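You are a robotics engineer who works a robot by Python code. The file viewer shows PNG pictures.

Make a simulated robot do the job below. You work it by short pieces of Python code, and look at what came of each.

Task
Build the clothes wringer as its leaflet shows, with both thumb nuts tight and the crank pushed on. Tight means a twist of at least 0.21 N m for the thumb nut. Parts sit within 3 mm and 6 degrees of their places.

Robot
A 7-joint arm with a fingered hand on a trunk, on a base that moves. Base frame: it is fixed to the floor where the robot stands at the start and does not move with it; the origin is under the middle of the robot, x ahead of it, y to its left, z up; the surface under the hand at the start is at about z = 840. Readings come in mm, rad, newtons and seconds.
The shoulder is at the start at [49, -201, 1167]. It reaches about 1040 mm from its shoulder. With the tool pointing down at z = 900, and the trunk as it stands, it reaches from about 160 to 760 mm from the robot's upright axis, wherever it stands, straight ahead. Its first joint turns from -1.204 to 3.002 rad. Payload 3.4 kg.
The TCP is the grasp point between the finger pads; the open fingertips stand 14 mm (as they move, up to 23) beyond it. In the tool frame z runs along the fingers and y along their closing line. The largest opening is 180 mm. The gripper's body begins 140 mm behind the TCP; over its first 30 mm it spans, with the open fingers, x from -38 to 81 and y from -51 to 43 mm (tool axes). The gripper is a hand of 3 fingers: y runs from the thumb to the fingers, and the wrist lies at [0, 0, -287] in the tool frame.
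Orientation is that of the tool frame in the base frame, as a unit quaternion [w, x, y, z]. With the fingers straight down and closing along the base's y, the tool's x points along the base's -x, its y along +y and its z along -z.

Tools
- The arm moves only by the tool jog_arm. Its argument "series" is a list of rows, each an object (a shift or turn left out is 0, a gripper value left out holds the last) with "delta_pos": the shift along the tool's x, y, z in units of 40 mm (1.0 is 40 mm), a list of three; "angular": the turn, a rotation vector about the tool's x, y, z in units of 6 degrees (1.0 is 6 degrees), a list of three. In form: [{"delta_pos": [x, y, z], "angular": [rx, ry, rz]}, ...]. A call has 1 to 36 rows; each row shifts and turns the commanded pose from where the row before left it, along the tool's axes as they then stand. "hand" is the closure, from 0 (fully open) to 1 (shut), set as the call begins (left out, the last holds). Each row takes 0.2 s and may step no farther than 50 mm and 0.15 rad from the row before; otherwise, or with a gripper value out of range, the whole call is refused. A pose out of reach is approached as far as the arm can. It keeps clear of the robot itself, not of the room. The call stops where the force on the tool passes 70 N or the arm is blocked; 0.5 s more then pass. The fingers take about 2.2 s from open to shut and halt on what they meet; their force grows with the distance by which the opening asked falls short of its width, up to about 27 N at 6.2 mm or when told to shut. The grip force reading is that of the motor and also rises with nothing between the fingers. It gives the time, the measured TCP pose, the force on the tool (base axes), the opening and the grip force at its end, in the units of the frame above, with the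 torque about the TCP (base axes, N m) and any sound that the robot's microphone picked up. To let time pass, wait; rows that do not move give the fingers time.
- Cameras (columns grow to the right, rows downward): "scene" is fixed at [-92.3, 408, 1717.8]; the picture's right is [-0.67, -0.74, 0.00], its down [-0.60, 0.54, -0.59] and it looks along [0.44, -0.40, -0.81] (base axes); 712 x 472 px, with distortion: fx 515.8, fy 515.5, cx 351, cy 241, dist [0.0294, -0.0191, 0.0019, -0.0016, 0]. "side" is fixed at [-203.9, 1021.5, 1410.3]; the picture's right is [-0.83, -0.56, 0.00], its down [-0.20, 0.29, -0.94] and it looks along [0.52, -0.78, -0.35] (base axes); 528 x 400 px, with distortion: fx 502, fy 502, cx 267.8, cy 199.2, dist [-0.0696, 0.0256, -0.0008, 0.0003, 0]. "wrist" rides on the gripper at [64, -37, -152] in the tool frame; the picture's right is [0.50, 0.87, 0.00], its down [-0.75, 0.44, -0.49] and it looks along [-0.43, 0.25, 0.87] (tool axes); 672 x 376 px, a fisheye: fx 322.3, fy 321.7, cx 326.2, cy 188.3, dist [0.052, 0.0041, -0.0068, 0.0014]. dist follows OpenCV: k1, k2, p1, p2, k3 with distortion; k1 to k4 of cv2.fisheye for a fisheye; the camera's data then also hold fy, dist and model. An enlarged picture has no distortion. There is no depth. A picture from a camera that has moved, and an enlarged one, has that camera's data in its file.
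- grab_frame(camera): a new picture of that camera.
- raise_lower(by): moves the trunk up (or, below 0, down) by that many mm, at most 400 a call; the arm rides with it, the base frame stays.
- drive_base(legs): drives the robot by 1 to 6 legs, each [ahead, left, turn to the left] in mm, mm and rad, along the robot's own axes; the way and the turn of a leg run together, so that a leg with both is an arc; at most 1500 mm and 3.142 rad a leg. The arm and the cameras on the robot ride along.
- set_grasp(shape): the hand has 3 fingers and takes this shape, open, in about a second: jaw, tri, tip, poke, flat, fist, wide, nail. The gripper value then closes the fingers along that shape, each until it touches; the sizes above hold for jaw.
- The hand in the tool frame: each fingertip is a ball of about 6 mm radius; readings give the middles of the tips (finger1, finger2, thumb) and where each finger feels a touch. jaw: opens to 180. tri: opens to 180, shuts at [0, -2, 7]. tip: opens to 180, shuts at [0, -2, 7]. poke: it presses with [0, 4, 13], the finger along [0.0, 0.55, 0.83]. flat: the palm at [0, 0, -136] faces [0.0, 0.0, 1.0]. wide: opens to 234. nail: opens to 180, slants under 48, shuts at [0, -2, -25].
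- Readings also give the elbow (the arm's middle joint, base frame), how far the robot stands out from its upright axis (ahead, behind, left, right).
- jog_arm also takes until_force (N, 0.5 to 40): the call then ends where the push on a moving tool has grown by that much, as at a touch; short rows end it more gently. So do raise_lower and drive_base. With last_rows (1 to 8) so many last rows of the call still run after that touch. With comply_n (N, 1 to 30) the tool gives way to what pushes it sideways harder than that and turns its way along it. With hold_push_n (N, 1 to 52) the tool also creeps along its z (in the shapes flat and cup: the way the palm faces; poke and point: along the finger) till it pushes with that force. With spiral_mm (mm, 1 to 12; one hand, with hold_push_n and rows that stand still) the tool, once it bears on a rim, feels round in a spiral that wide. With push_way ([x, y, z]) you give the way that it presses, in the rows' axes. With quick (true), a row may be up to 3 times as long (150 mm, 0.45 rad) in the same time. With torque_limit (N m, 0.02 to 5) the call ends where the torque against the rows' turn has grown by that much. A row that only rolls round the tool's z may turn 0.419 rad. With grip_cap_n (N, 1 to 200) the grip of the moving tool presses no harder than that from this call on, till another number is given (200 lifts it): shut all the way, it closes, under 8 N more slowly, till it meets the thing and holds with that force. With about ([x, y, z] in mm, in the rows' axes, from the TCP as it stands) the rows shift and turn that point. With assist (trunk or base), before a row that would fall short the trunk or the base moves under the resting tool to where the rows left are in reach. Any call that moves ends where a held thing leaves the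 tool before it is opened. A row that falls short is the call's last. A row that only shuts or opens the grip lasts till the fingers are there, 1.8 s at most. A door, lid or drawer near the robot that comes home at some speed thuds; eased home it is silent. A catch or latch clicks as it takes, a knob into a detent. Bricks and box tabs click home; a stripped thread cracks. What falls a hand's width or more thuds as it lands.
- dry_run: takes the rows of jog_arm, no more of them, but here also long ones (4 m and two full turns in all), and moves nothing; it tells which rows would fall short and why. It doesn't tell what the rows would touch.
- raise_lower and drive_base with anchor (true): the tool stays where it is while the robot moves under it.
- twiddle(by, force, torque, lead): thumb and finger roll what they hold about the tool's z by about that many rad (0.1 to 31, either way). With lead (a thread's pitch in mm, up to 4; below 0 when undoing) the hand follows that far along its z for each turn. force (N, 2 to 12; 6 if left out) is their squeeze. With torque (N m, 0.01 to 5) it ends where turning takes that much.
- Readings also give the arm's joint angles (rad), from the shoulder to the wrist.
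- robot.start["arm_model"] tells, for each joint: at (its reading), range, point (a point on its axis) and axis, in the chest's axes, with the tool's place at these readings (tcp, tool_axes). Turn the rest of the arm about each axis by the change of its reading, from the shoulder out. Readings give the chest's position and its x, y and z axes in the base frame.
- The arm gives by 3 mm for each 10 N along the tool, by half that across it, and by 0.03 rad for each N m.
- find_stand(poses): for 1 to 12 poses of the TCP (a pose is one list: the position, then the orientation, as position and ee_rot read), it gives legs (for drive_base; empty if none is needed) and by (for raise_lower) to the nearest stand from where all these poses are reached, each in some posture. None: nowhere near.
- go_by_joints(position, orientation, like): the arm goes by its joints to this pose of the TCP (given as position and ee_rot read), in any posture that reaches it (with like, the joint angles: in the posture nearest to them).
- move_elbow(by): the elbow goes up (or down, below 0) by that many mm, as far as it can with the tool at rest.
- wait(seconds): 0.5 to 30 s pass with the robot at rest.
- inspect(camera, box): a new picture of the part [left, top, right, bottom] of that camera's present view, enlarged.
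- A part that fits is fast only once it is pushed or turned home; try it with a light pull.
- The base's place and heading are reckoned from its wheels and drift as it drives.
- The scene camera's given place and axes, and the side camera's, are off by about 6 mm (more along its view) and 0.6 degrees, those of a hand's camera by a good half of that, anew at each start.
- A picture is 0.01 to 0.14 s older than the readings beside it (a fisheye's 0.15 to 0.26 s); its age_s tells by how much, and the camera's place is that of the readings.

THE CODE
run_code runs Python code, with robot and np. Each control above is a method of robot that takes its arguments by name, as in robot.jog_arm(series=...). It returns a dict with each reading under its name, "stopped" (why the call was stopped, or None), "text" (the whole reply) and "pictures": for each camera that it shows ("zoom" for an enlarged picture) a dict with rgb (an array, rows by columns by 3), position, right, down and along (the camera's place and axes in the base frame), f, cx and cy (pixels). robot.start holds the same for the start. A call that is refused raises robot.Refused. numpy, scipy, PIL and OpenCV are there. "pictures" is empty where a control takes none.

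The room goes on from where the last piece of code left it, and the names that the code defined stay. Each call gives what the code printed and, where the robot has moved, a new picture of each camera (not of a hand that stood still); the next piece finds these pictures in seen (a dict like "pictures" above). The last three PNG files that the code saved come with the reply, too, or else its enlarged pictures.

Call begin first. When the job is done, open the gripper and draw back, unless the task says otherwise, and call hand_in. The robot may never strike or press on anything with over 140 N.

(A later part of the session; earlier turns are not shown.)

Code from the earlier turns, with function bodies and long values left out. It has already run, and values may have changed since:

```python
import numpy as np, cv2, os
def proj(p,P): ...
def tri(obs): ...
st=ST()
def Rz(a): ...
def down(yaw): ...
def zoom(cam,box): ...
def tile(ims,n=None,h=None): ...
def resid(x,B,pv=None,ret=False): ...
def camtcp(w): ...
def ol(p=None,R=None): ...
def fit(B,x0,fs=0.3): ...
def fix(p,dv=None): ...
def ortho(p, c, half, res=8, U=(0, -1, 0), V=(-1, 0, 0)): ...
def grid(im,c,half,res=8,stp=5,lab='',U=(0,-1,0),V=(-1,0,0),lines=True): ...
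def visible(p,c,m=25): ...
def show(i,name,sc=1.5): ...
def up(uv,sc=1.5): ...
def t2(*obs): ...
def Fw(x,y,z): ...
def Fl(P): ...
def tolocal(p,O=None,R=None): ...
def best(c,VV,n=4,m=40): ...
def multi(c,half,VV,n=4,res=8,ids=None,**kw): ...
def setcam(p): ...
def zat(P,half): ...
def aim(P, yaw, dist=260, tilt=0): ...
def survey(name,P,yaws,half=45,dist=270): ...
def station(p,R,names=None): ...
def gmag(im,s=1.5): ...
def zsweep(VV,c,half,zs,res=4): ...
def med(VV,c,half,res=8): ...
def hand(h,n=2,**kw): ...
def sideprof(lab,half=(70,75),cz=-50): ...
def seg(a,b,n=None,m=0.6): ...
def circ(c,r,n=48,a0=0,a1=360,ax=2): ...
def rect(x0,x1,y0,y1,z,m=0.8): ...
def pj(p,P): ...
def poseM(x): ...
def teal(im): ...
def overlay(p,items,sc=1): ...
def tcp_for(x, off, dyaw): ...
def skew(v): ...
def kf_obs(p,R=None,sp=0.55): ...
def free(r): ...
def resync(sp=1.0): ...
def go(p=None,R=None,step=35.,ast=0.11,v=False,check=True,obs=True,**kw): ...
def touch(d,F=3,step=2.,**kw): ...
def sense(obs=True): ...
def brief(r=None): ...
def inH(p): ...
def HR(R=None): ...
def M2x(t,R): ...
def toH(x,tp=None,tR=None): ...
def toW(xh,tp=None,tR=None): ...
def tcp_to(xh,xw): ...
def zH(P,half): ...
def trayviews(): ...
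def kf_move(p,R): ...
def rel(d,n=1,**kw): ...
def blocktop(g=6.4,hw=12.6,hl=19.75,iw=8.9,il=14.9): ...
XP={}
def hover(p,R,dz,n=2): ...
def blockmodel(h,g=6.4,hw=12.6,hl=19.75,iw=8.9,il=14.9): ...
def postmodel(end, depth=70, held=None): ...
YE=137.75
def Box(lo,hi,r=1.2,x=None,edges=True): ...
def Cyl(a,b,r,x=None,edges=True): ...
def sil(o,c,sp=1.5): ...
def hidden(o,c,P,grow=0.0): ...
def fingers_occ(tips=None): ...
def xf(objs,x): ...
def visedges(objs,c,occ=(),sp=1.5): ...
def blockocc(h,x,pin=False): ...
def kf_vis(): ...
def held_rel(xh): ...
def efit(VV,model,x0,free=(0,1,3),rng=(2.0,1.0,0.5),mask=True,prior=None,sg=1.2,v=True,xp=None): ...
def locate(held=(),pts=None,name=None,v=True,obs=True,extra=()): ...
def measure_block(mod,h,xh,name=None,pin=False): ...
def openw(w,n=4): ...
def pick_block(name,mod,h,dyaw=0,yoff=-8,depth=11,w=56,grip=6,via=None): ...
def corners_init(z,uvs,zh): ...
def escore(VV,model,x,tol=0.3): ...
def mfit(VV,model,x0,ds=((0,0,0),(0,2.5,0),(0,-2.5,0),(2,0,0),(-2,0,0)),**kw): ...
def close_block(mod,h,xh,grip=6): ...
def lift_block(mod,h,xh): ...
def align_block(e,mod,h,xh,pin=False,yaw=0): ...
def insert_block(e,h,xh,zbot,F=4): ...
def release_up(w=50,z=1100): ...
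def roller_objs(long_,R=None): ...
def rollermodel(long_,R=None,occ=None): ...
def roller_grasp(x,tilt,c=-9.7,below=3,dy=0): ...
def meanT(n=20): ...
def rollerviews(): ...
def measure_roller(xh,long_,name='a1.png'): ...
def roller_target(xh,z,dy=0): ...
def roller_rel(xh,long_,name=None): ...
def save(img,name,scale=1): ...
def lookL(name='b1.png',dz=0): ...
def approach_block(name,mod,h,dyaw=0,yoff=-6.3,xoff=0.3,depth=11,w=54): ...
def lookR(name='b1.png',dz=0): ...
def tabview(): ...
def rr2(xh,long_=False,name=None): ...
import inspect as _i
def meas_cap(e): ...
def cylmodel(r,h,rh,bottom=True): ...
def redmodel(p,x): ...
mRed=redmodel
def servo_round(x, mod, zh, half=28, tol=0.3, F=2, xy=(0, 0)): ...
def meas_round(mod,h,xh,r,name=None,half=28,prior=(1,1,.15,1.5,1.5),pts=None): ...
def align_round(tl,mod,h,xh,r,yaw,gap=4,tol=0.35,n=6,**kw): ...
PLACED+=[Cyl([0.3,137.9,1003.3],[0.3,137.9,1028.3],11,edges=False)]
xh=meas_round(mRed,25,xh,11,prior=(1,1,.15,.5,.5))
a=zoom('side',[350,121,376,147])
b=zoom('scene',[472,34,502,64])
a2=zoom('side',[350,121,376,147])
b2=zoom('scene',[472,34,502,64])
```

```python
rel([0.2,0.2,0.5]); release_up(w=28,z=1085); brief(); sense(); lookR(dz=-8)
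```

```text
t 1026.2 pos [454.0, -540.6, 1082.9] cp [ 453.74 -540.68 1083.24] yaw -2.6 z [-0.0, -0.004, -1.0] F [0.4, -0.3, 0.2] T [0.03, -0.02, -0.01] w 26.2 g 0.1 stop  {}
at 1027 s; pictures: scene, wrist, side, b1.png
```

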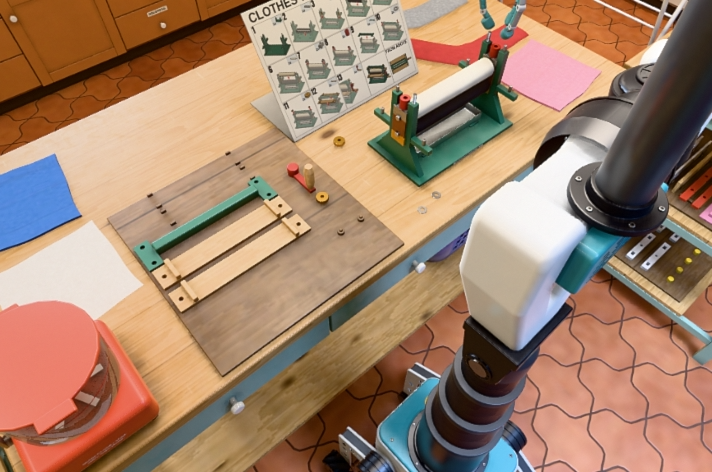

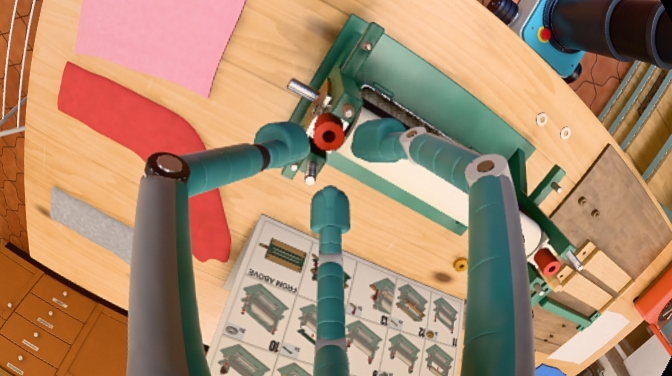

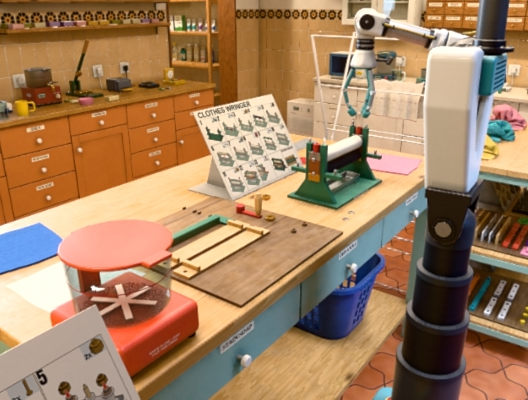

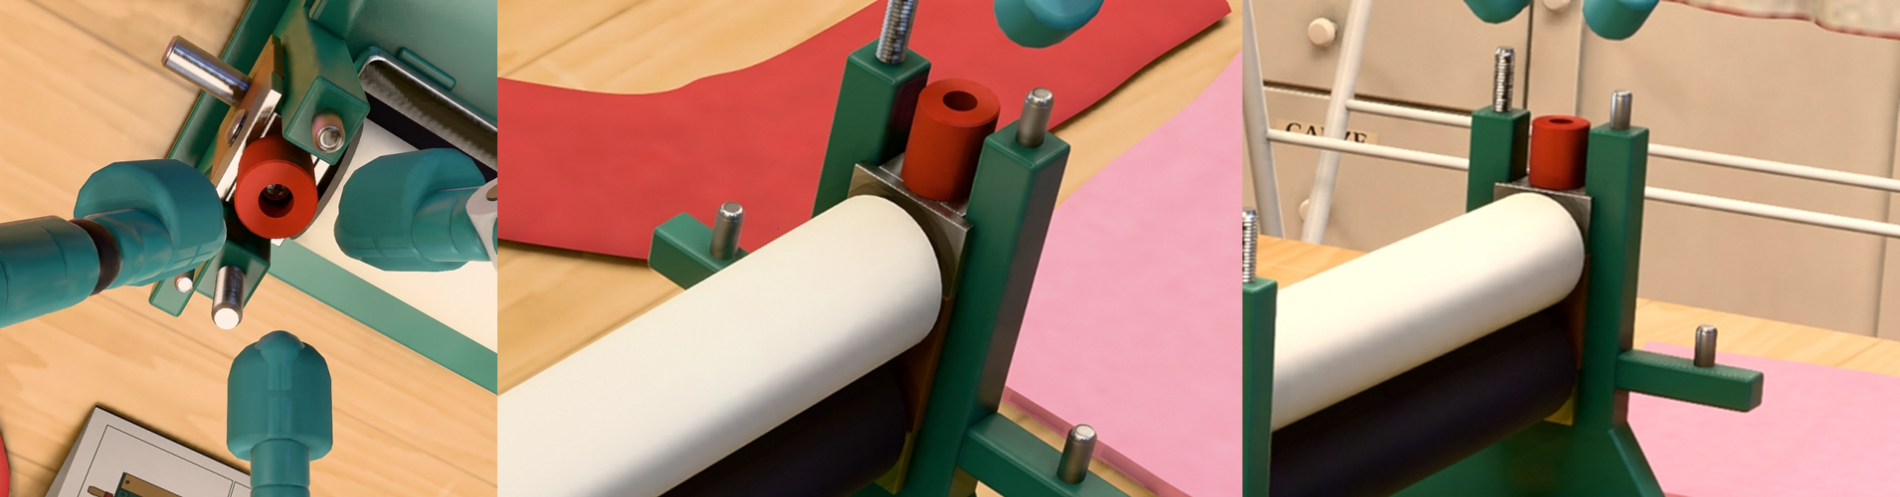

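```python
PLACED+=[Cyl([-0.5,-138,1003.5],[-0.5,-138,1028.5],11,edges=False)]
openw(70)
go([450,-500,1100]); go([500,-100,1100]); go([600,60,1000],down(-2)); 
BV={'L':[],'R':[],'M':[]}
def shot(p,R,items):
    go(p,R); sense()
    for k,P,h in items:
        uv=proj(st.w,P); print(k,uv); BV.setdefault(k,[]).append(zat(P,h))
shot([615,30,965],down(-2),[('R',[608,26,857],52)])
shot([612,164,950],down(-2),[('M',[613,164,870],52)])
shot([625,305,950],down(-2),[('L',[618,302,857],52)])
save(tile([BV[k][-1]['rgb'] for k in 'RML'],3,650),'a1.png')
save(tile([zoom('scene',[120,225,190,295])['rgb'],zoom('scene',[235,160,305,230])['rgb'],zoom('side',[165,200,235,260])['rgb']],3,600),'a2.png')
```

```text
pose off by [ 2.3 -1.5  4.5]
R [326.93 105.46]
M [328.02 125.25]
Traceback (most recent call last):
  File "code107", line 11, in <module>
    shot([625,305,950],down(-2),[('L',[618,302,857],52)])
    ~~~~^^^^^^^^^^^^^^^^^^^^^^^^^^^^^^^^^^^^^^^^^^^^^^^^^
  File "code107", line 6, in shot
    go(p,R); sense()
    ~~^^^^^
  File "code29", line 23, in go
    if not t.startswith('every row'): raise RuntimeError(t)
                                      ^^^^^^^^^^^^^^^^^^^^^
RuntimeError: would fall short: row 4, 5 (row 4: joint 2 at its end (1 is at the shoulder); short by 28.0 mm and 0.0 rad; no clear posture reaches the last pose from here; it does with the base 71.0 mm ahead and 71.0 to the left; it does with the tool turned by [0.524, -0.017, 0.0] rad about the base axes; with assist the robot looks for a place from which the rows are in reach)
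at 1037 s; pictures: scene, wrist, side, 1935_zoom.png, 1940_zoom.png
```

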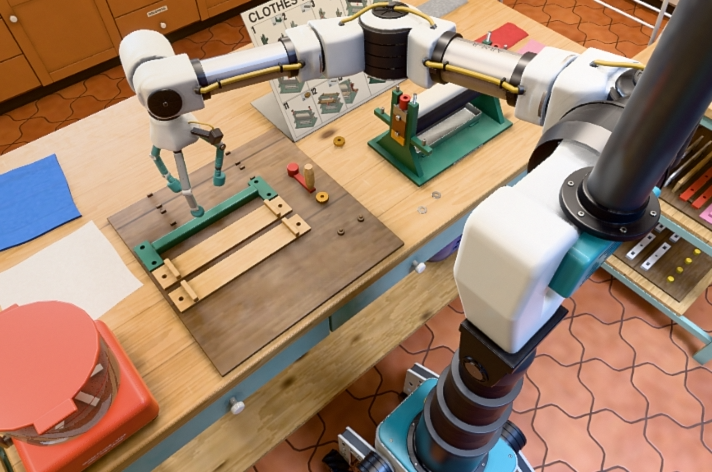

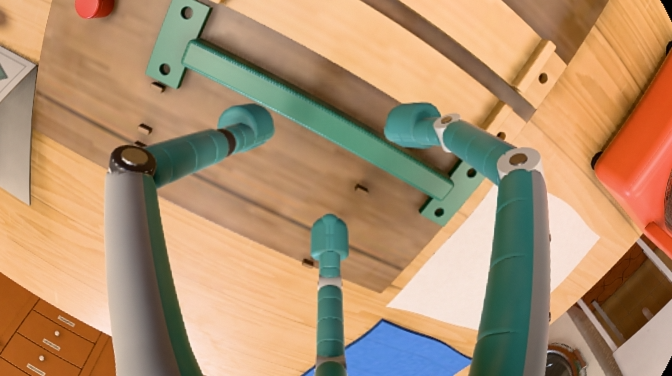

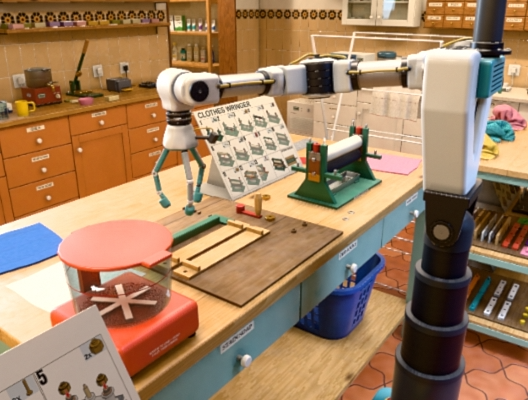

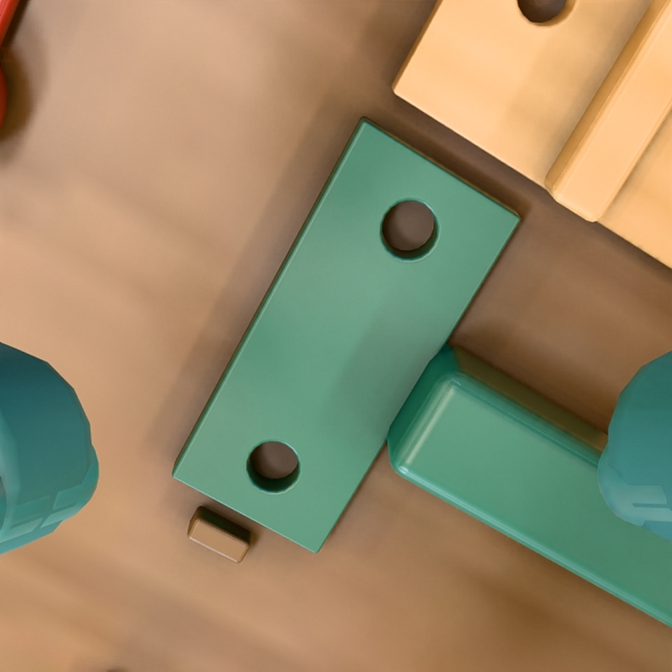

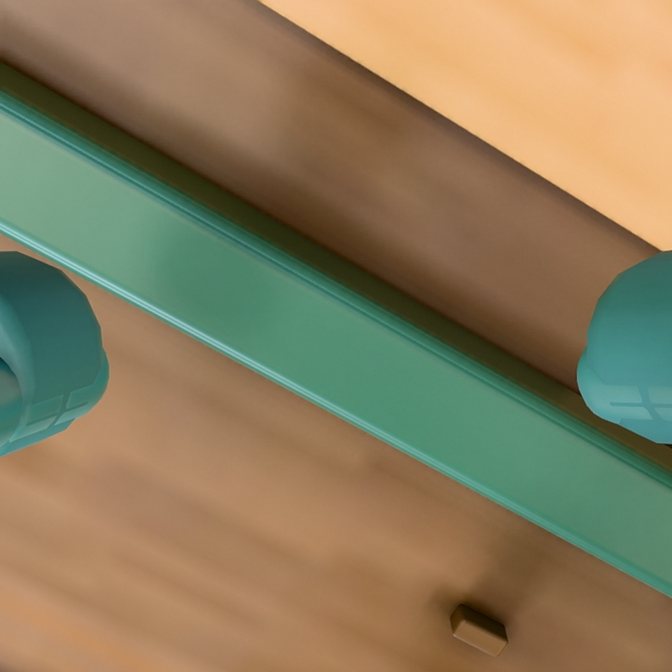

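```python
sense()
for k,P,h in [('R',[608,26,857],52),('L',[618,302,857],52)]:
    BV[k].append(zat(P,h))
save(tile([BV[k][-1]['rgb'] for k in 'RL'],2,700),'a1.png')
save(tile([zoom('scene',[125,230,185,290])['rgb'],zoom('scene',[235,165,295,225])['rgb'],zoom('side',[190,200,240,250])['rgb']],3,620),'a2.png')
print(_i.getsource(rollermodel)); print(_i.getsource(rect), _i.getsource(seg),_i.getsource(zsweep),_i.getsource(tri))
```

```text
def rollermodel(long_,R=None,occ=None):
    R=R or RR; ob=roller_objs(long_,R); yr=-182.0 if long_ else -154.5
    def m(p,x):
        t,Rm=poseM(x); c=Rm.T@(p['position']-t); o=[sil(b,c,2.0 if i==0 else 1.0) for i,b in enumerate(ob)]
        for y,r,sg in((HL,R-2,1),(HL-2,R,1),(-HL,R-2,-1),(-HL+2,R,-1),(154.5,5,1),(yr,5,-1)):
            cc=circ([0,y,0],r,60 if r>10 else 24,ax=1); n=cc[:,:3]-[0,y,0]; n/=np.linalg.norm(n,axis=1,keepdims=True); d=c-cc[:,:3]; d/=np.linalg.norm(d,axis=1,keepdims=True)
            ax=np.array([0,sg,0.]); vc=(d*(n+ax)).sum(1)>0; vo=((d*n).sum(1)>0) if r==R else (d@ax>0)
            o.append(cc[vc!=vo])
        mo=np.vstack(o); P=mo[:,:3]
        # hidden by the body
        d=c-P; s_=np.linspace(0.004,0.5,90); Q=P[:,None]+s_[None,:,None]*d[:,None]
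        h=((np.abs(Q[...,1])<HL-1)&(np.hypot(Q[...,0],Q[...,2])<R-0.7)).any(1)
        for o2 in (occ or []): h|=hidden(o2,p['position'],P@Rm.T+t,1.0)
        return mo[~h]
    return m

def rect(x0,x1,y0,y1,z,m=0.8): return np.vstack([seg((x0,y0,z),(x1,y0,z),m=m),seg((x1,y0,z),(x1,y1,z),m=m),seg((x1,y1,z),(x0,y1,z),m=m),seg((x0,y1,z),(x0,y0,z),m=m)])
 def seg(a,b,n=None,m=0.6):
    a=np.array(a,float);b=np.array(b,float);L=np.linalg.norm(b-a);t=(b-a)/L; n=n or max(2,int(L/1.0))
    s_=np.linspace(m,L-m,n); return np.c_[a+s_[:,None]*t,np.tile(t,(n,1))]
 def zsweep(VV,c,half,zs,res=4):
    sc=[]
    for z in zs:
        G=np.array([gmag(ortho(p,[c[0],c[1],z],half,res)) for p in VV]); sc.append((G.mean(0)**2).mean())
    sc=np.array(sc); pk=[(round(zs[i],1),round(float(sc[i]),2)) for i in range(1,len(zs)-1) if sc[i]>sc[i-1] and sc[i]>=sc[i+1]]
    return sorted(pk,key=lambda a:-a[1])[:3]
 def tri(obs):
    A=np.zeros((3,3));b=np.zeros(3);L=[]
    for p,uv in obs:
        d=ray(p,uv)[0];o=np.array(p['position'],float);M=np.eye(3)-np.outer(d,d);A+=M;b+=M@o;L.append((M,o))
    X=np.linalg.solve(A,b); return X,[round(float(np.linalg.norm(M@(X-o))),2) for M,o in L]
at 1038 s; pictures: scene, wrist, side, a1.png, a2.png
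```

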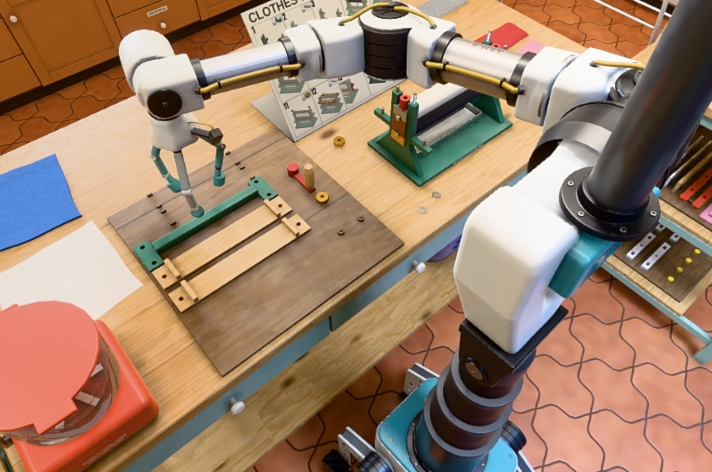

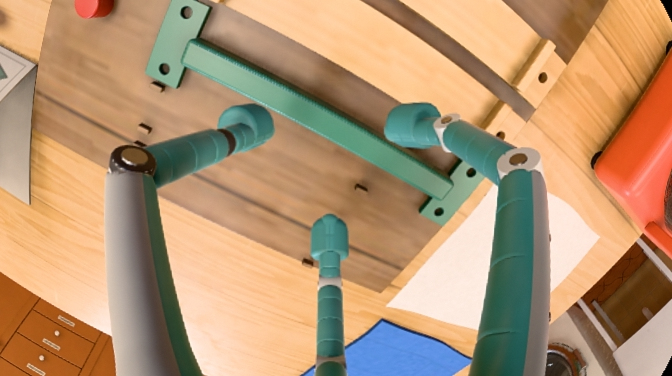

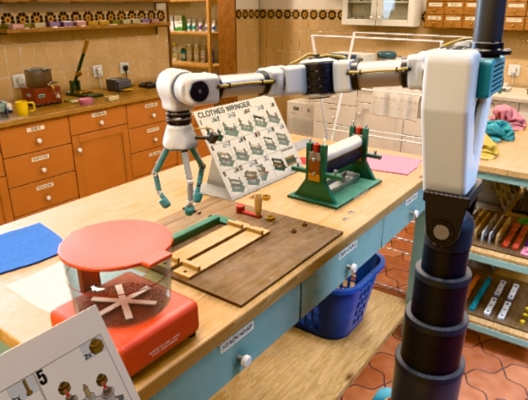

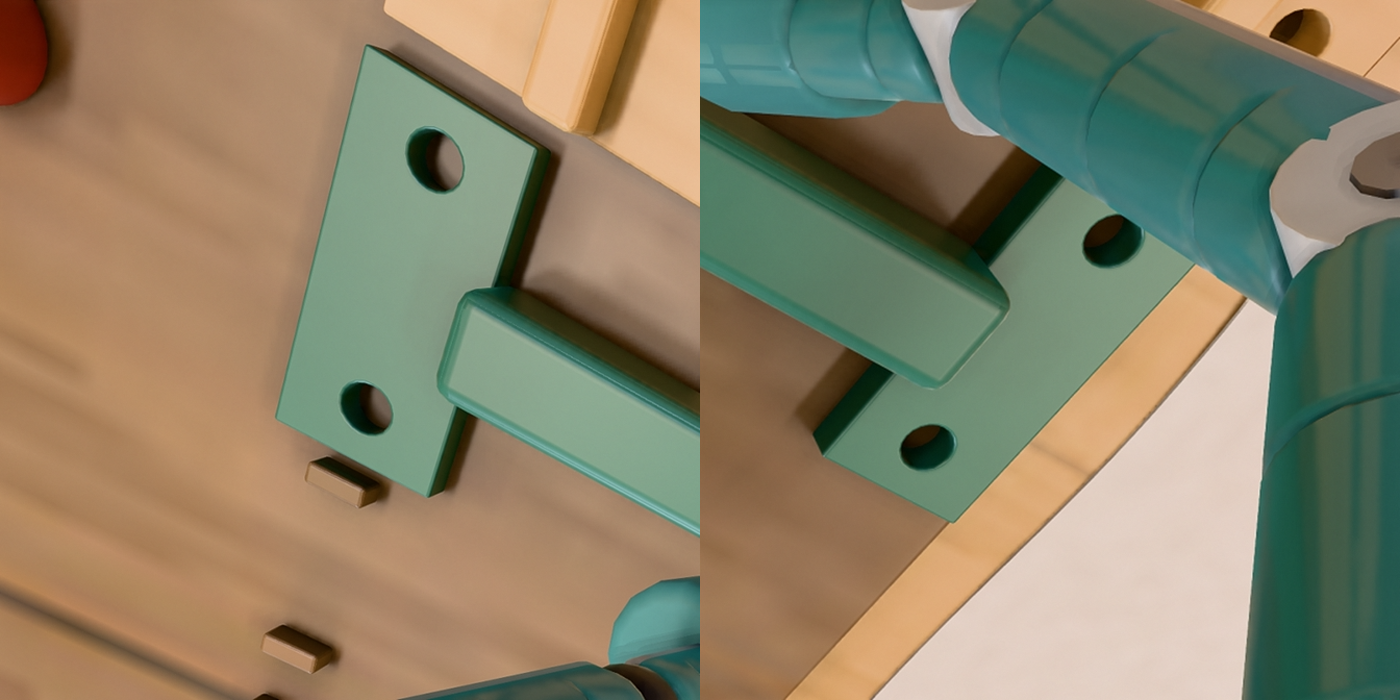

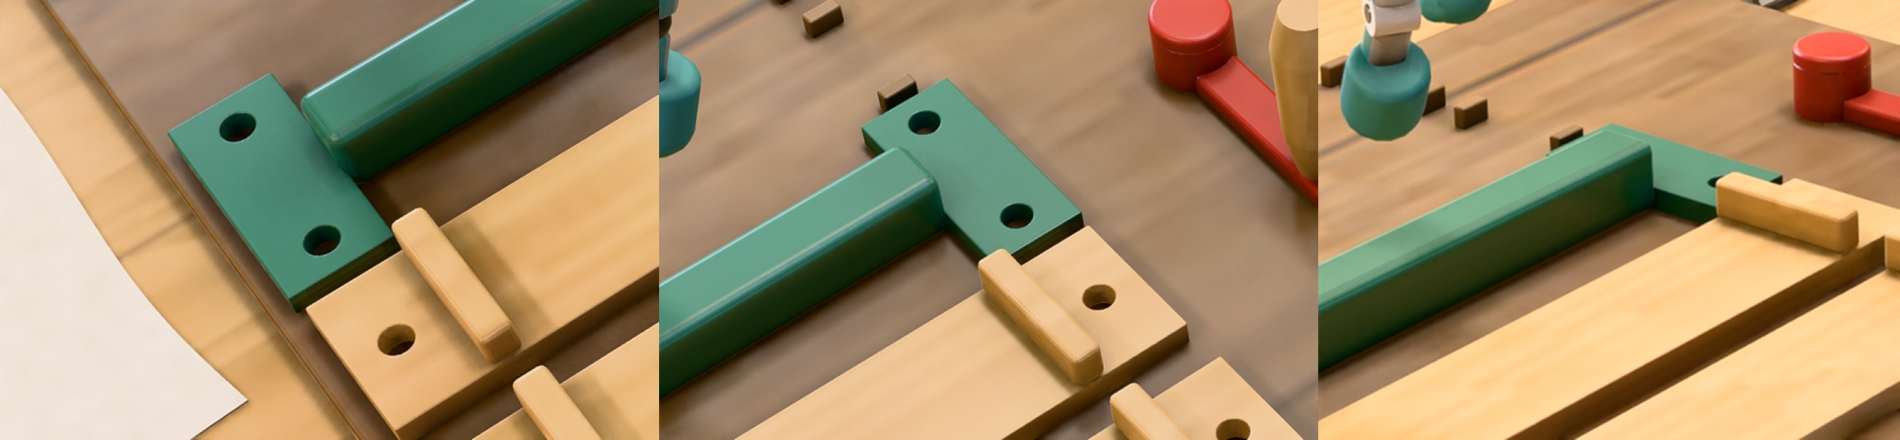

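```python
holes=np.vstack([circ([sx*24.4,sy*YE,0],4.95,36) for sx in(-1,1) for sy in(-1,1)])
xb=np.array([613.1,163.9,857,-2.2,0,0.])
xb=efit([BV['R'][1],BV['L'][0]],holes,xb,free=(0,1,2,3),rng=(2,1,0.5),mask=False)
ims=[]
for p,e in((BV['R'][0],-1),(BV['R'][1],-1),(BV['L'][0],1)):
    q=tolocal(p,xb[:3],Rz(xb[3])); ims.append(q)
```

```text
fit [612.57 163.86 856.65  -2.33   0.     0.  ] n 144 med 0.08 in 0.89
at 1038 s; pictures: none, as the robot has not moved
```

```python
o=[]
for q,e in zip(ims,(-1,-1,1)):
    for zz in (0,):
        c=[0,e*135,zz]; o.append(grid(ortho(q,c,(30,42),8),c,(30,42),8))
save(tile(o,3,680),'a1.png')
def beam(w,top,r,bot=-4,L=124): return Box([-w,-L,bot],[w,L,top],r)
VVb=[BV['R'][0],BV['R'][1],BV['L'][0],BV['M'][0]]
best=[]
for w in (9,9.5,10,10.5,11):
    for top in (13,14,15,16,17):
        m=lambda p,x:(lambda mm:mm[(mm[:,2]>5)&(np.abs(mm[:,1])<118)])(sil(beam(w,top,2.5),poseM(x)[1].T@(p['position']-poseM(x)[0])))
        best.append((round(escore(VVb,m,xb),2),w,top))
print(sorted(best)[::-1][:6])
```

```text
[(np.float32(3.78), 10.5, 15), (np.float32(3.75), 11, 14), (np.float32(3.73), 10, 17), (np.float32(3.72), 10.5, 16), (np.float32(3.67), 11, 15), (np.float32(3.63), 11, 13)]
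at 1038 s; pictures: a1.png
```

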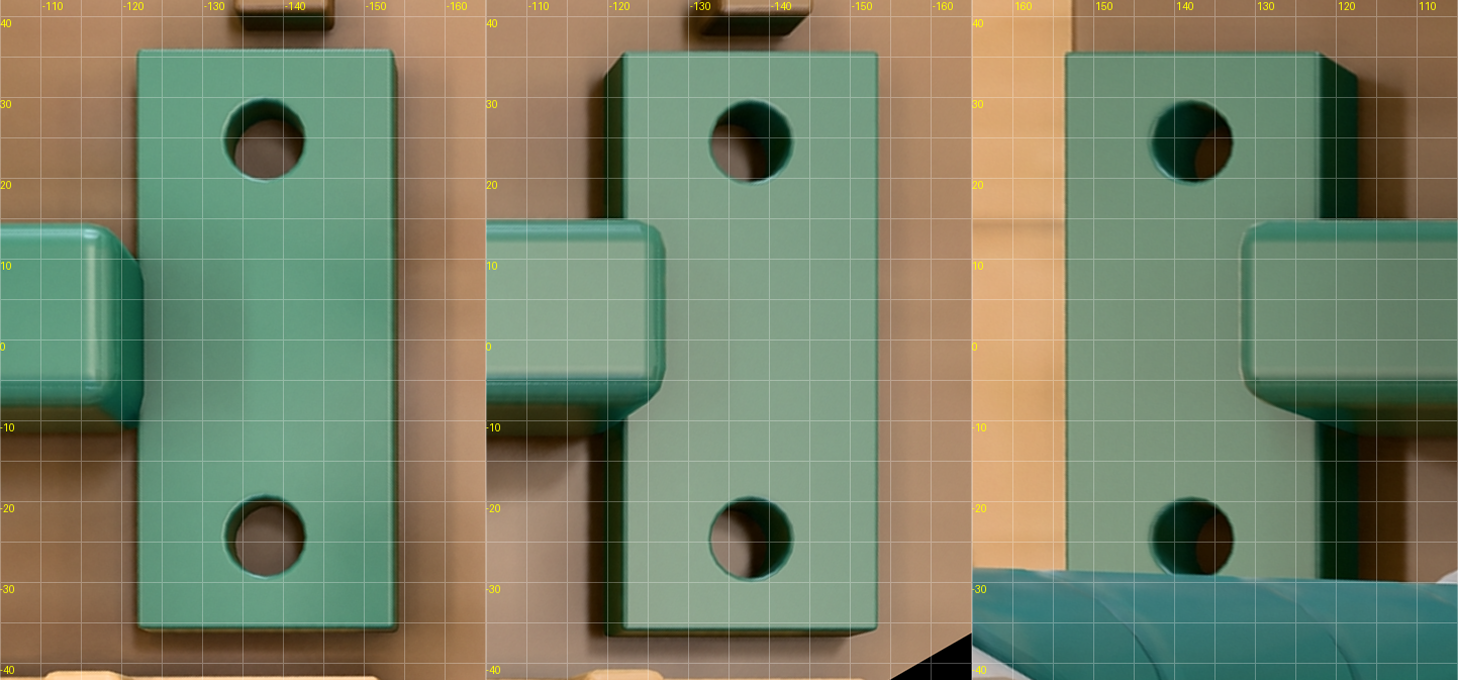

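```python
def partmodel(objs,extra,useocc=True,sp=1.5):
    def m(p,x):
        t,R=poseM(x); c=R.T@(p['position']-t); h=np.zeros(len(extra),bool)
        for o in objs: h|=hidden(o,c,extra[:,:3]+0.8*(c-extra[:,:3])/np.linalg.norm(c-extra[:,:3],axis=1,keepdims=True),0.0)
        L=[extra[~h]]
        if any(o['e'] for o in objs): L.append(visedges(objs,c,sp=sp))
        mo=np.vstack(L); P=mo[:,:3]@R.T+t; h=(P-p['position'])@p['along']<30
        if useocc and np.linalg.norm(p['position'])<200:
            for o in fingers_occ(): h|=hidden(o,p['position'],P,1.5)
        return mo[~h]
    return m
BRO=[Box([-10.6,-123,-1],[10.6,123,14.5],2.5)]+[Box([-35.6,s*122,-9.1],[35.6,s*153.5,0],0,edges=False) for s in(-1,1)]
holes=np.vstack([circ([sx*24.4,sy*YE,0],5.05,40) for sx in(-1,1) for sy in(-1,1)])
mBr=partmodel(BRO,np.vstack([holes,rect(-35.5,35.5,122.1,153.4,0),rect(-35.5,35.5,-153.4,-122.1,0)]),sp=2.5)
XP['bridge']=xb.copy()
openw(54)
p,R=tcp_for(np.r_[xb[:2],xb[2]+14.5,xb[3:]],[0,-5.5,-0.5],-90)
go([p[0],p[1],950],down(-47)); go([p[0],p[1],950],R); go(p+[0,0,28],R); sense(); print(st.r['joint angles'])
VV=[inH(zat(poseM(xb)[0]+poseM(xb)[1]@np.array(q),h)) for q,h in (([0,-135,0],50),([0,0,10],70))]
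xh=efit(VV,mBr,toH(xb),free=(0,1,2,3),rng=(2,1,0.5,0.3),mask=False,prior=[3,3,.5,1])
save(tile([overlay(q,[(mBr,xh)]) for q in VV],2,800),'a1.png'); print(toW(xh))
```

```text
[1.372, -0.101, -1.518, 1.108, 1.339, -1.539, 1.246]
fit [  0.58  -6.22 -40.94  90.05  -0.01   0.05] n 541 med 0.07 in 0.99
[612.43 164.66 856.97  -2.3   -0.    -0.  ]
at 1045 s; pictures: scene, wrist, side, a1.png
```

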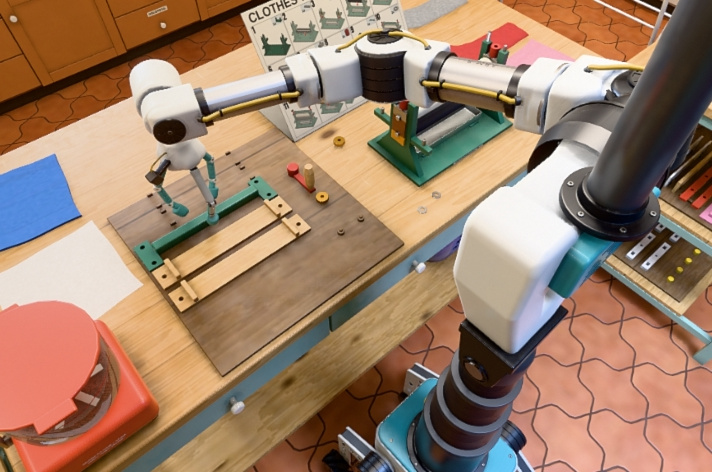

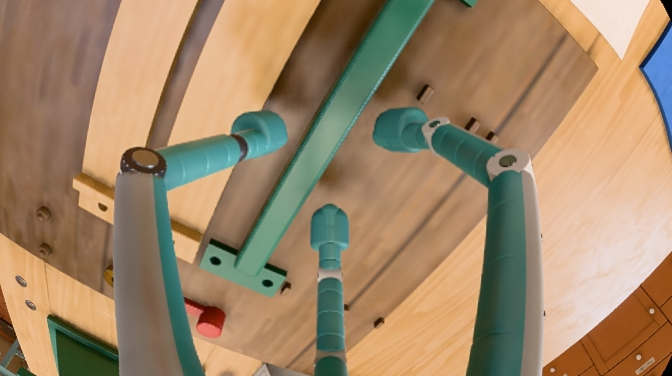

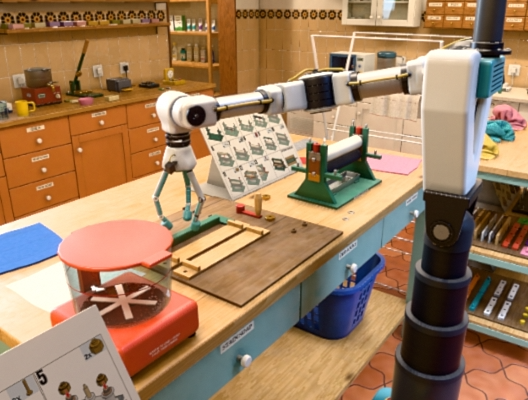

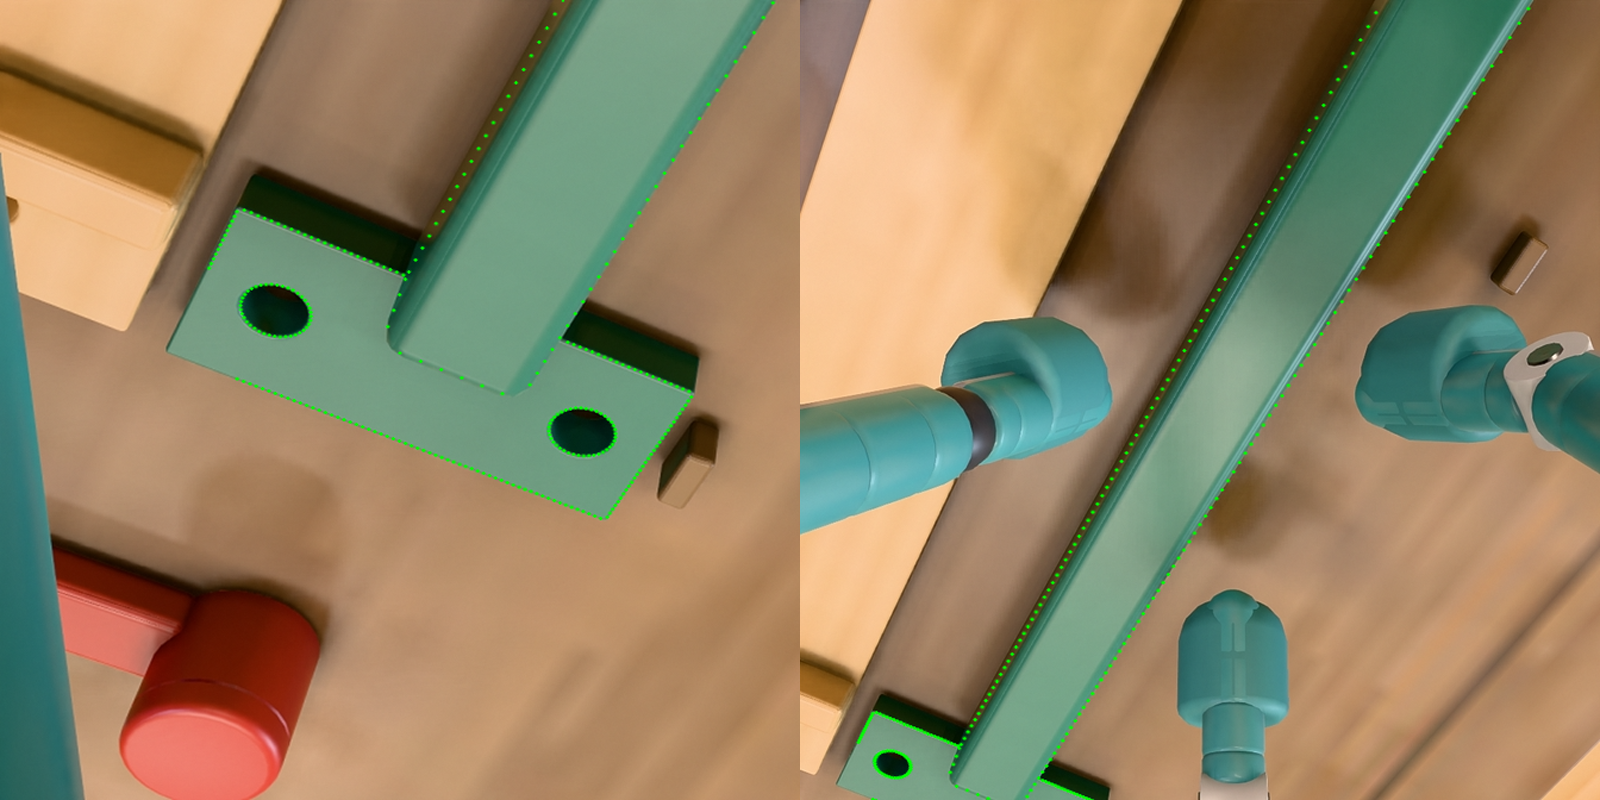

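```python
def views_long(xh,L=((-135,50),(0,70))):
    t,R=poseM(xh); return [inH(zH(t+R@np.array([0,y,0.]),h)) for y,h in L]
def servo_long(xh,mod,tgt,tol=(0.6,0.6,0.6),n=5,L=((-135,50),(0,70)),F=3):
    tgt=np.array(tgt,float)
    for it in range(n):
        e=xh[:3]-tgt[:3]; dy=xh[3]-tgt[3]
        if it and np.all(np.abs(e)<tol) and abs(dy)<0.4: break
        if abs(e[2])>3:
            go(st.cp+HR()@e*[1,1,0],Rz(dy if abs(dy)>0.3 else 0)@st.cR,obs=False); r=touch([0,0,e[2]],F,3); assert not r['stopped'],r['text']
        else: go(st.cp+HR()@e*0.7,Rz(dy if abs(dy)>0.4 else 0)@st.cR,obs=False)
        sense(obs=False); xh[:4]=tgt[:4]; st.VL=views_long(xh,L)
        xh=efit(st.VL,mod,xh,free=(0,1,2,3),rng=(2,1,0.5,0.3),mask=False,prior=[3,3,1,1])
    return xh
xh=servo_long(xh,mBr,[0,-5.5,-13.5,90])
hand(1-38/180,2,grip_cap_n=7); hand(1,10,grip_cap_n=7); sense(obs=False); brief(); print(st.r['fingertips'])
VV=views_long(xh); xh=efit(VV,mBr,xh,free=range(6),rng=(1.5,0.8,0.4),mask=False,prior=[2,2,.5,1,1,1])
save(tile([overlay(q,[(mBr,xh)]) for q in VV],2,800),'a1.png')
```

```text
fit [ -2.13  -5.61 -13.72  90.07  -0.01   0.05] n 385 med 0.04 in 0.98
fit [ -0.16  -5.83 -13.68  90.08  -0.01   0.05] n 374 med 0.04 in 0.98
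t 1054.3 pos [619.7, 166.3, 870.8] cp [617.81 165.41 870.5 ] yaw -92.4 z [0.0, 0.0, -1.0] F [2.12, -1.24, -0.02] T [0.0, -0.05, -0.02] w 21.0 g 7.1 stop  {'touch': [[10.9, 4.1, 5.4], [-2.8, 4.6, 7.2], [0.1, -18.0, 7.0]]}
[[10.3, 8.3, 4.6], [-3.2, 7.3, 6.7], [0.3, -20.9, 6.7]]
fit [ -0.26  -6.07 -13.81  89.84  -0.05   0.24] n 357 med 0.07 in 0.83
at 1054 s; pictures: scene, wrist, side, a1.png
```

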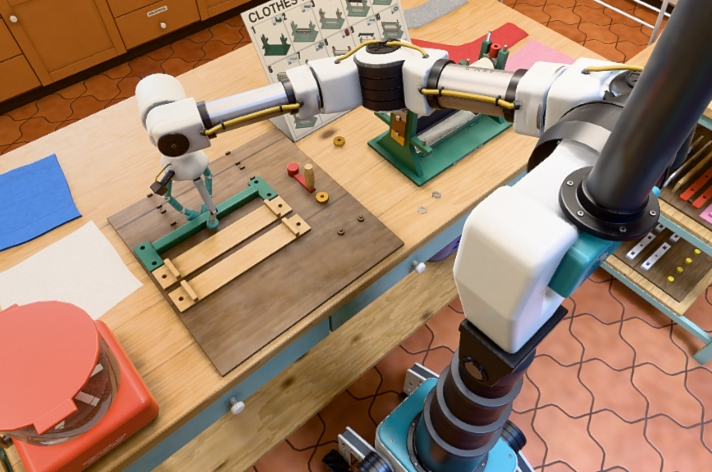

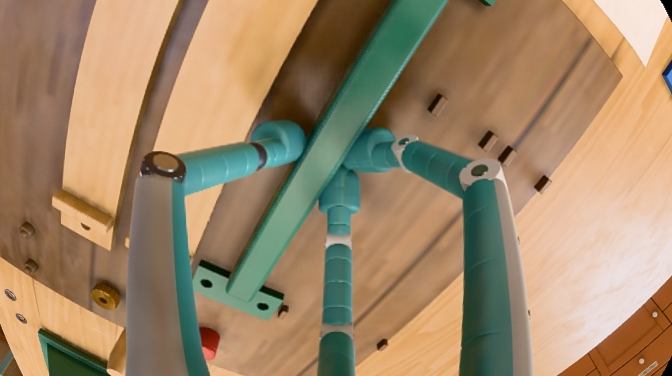

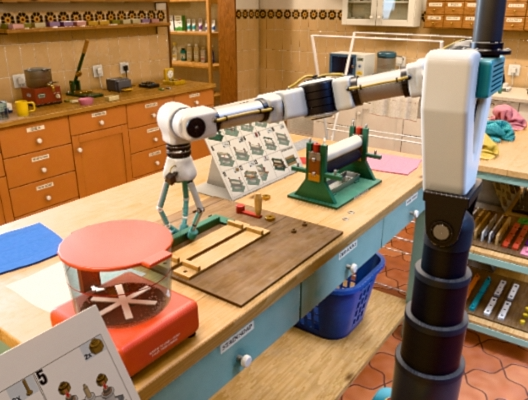

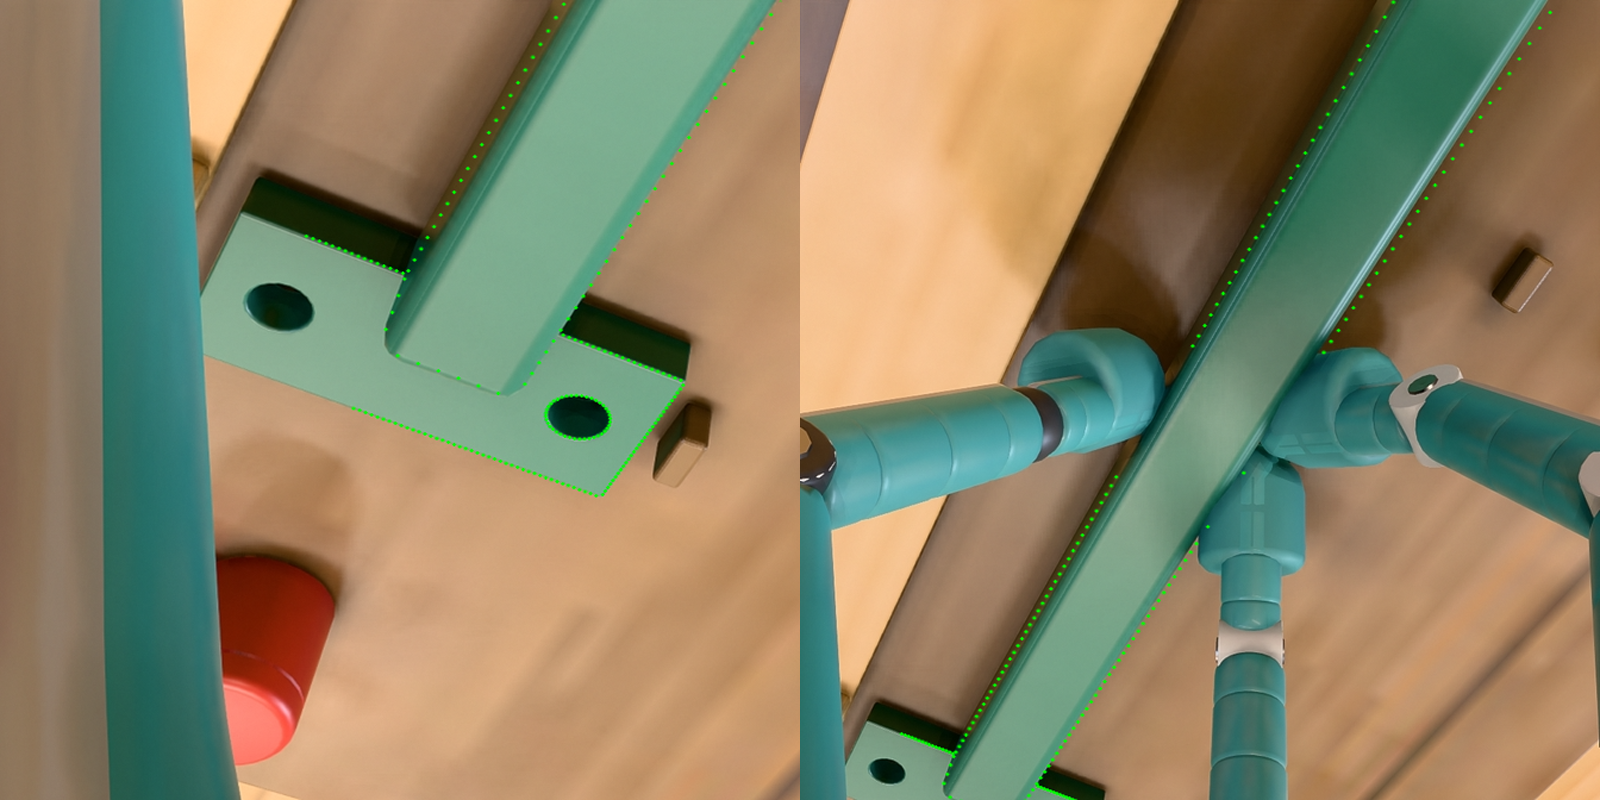

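```python
hand(1,6,grip_cap_n=12); sense(obs=False); brief(); print(st.r['fingertips'])
def fit_long(xh,mod,name=None,L=((-135,50),(0,70)),prior=(2,2,.5,1.5,1.5,1.5),rng=(2,1,0.5,0.3),dos=True):
    if dos: sense(obs=False)
    VV=views_long(xh,L); xh=efit(VV,mod,xh,free=range(6),rng=rng,mask=False,prior=list(prior)); st.VL=VV
    if name: save(tile([overlay(q,[(mod,xh)]) for q in VV],2,800),name)
    return xh
xh=fit_long(xh,mBr)
go(st.cp+[0,0,6],step=2,obs=False); sense(obs=False); brief(); print(st.r['fingertips'])
xh=fit_long(xh,mBr,'a1.png')
```

```text
t 1056.1 pos [618.3, 165.7, 869.5] cp [617.81 165.41 870.5 ] yaw -92.4 z [-0.003, 0.0, -1.0] F [1.71, -1.22, -0.05] T [-0.03, -0.02, -0.05] w 21.8 g 11.8 stop  {'touch': [[9.9, 2.2, 4.8], [-2.2, 2.8, 7.0], [0.5, -19.1, 6.4]]}
[[11.1, 6.5, 5.0], [-2.4, 5.2, 7.0], [0.4, -22.9, 6.8]]
fit [ -0.14  -6.92 -13.89  90.08  -0.07   0.36] n 362 med 0.08 in 0.80
t 1058.1 pos [618.4, 166.4, 873.3] cp [617.81 165.41 876.5 ] yaw -92.4 z [0.0, 0.0, -1.0] F [0.15, -0.02, -7.72] T [-0.01, -0.06, -0.05] w 23.2 g 12.3 stop  {'touch': [[10.4, 0.9, 4.9], [-1.0, 1.1, 7.1], [0.3, -19.9, 7.2]]}
[[10.8, 4.8, 5.4], [-1.0, 4.1, 7.2], [-0.1, -23.8, 7.4]]
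fit [ -1.4   -7.29 -13.97  92.27   0.6    0.27] n 395 med 0.05 in 0.87
at 1059 s; pictures: scene, wrist, side, a1.png
```

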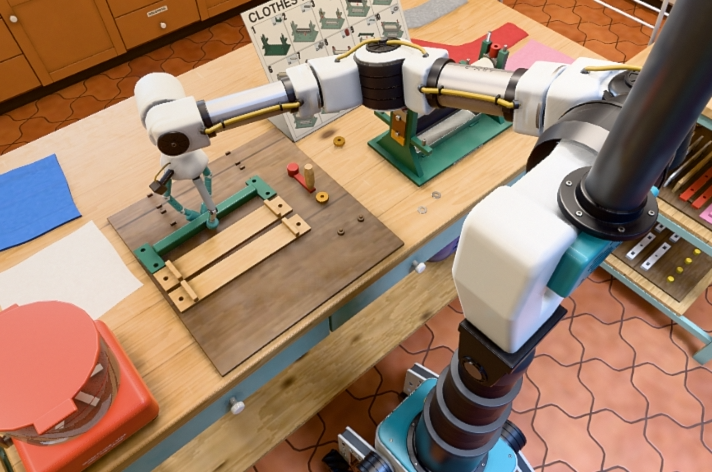

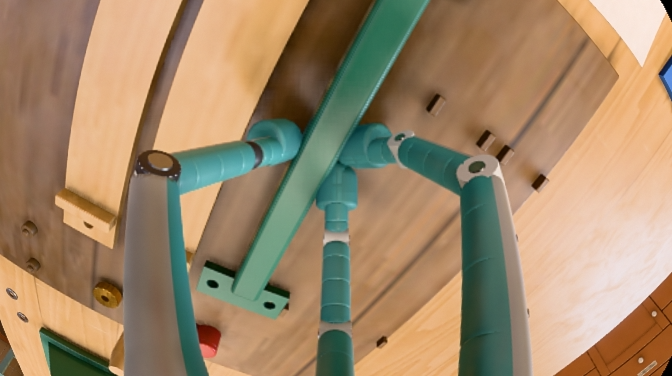

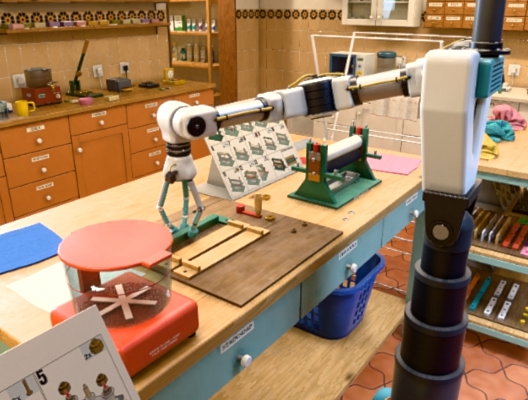

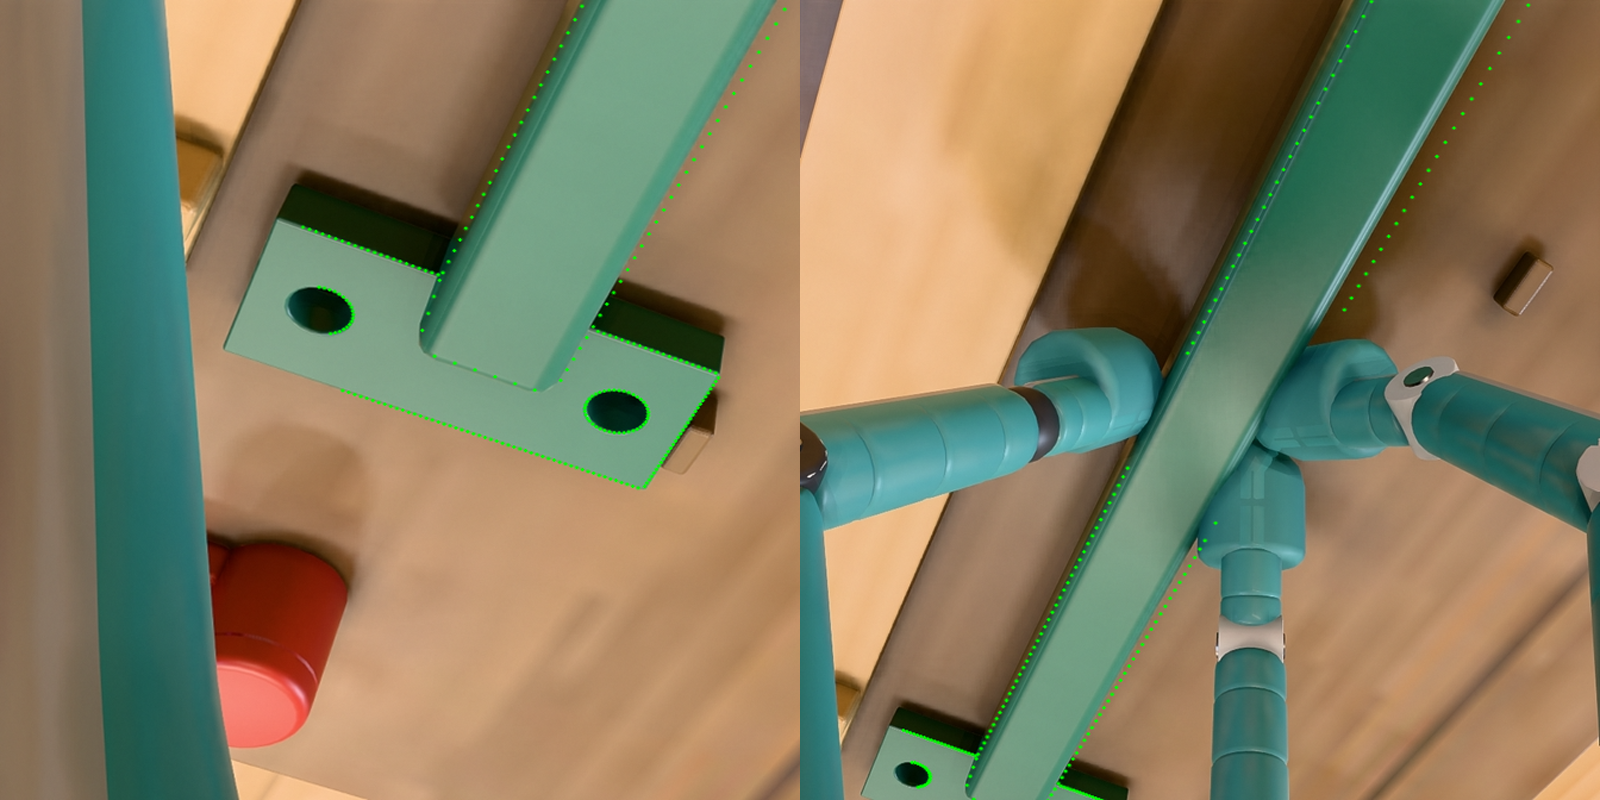

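```python
go(st.cp+[0,0,-6],step=2,obs=False); sense(obs=False); brief()
openw(60); sense(); brief()
xh=fit_long(np.array([-0.8,-7,-13.7,92.5,0,0]),mBr,'a1.png',prior=(3,3,.5,2,.1,.1),rng=(3,2,1,0.5,0.3))
```

```text
t 1059.9 pos [617.7, 165.1, 870.5] cp [617.81 165.41 870.5 ] yaw -92.4 z [0.0, 0.0, -1.0] F [0.76, -0.02, -4.24] T [-0.01, -0.03, -0.01] w 23.6 g 12.3 stop  {'touch': [[11.5, 0.7, 5.9], [-1.0, 2.0, 7.0], [-0.1, -19.8, 7.5]]}
t 1062.7 pos [617.6, 165.1, 870.7] cp [618.1  165.71 870.87] yaw -92.3 z [0.003, -0.0, -1.0] F [0.2, -0.04, 0.09] T [-0.01, -0.01, -0.01] w 61.5 g 0.1 stop  {}
fit [ -0.91  -9.2  -13.79  93.08  -0.01   0.02] n 434 med 0.04 in 0.95
at 1063 s; pictures: scene, wrist, side, a1.png
```

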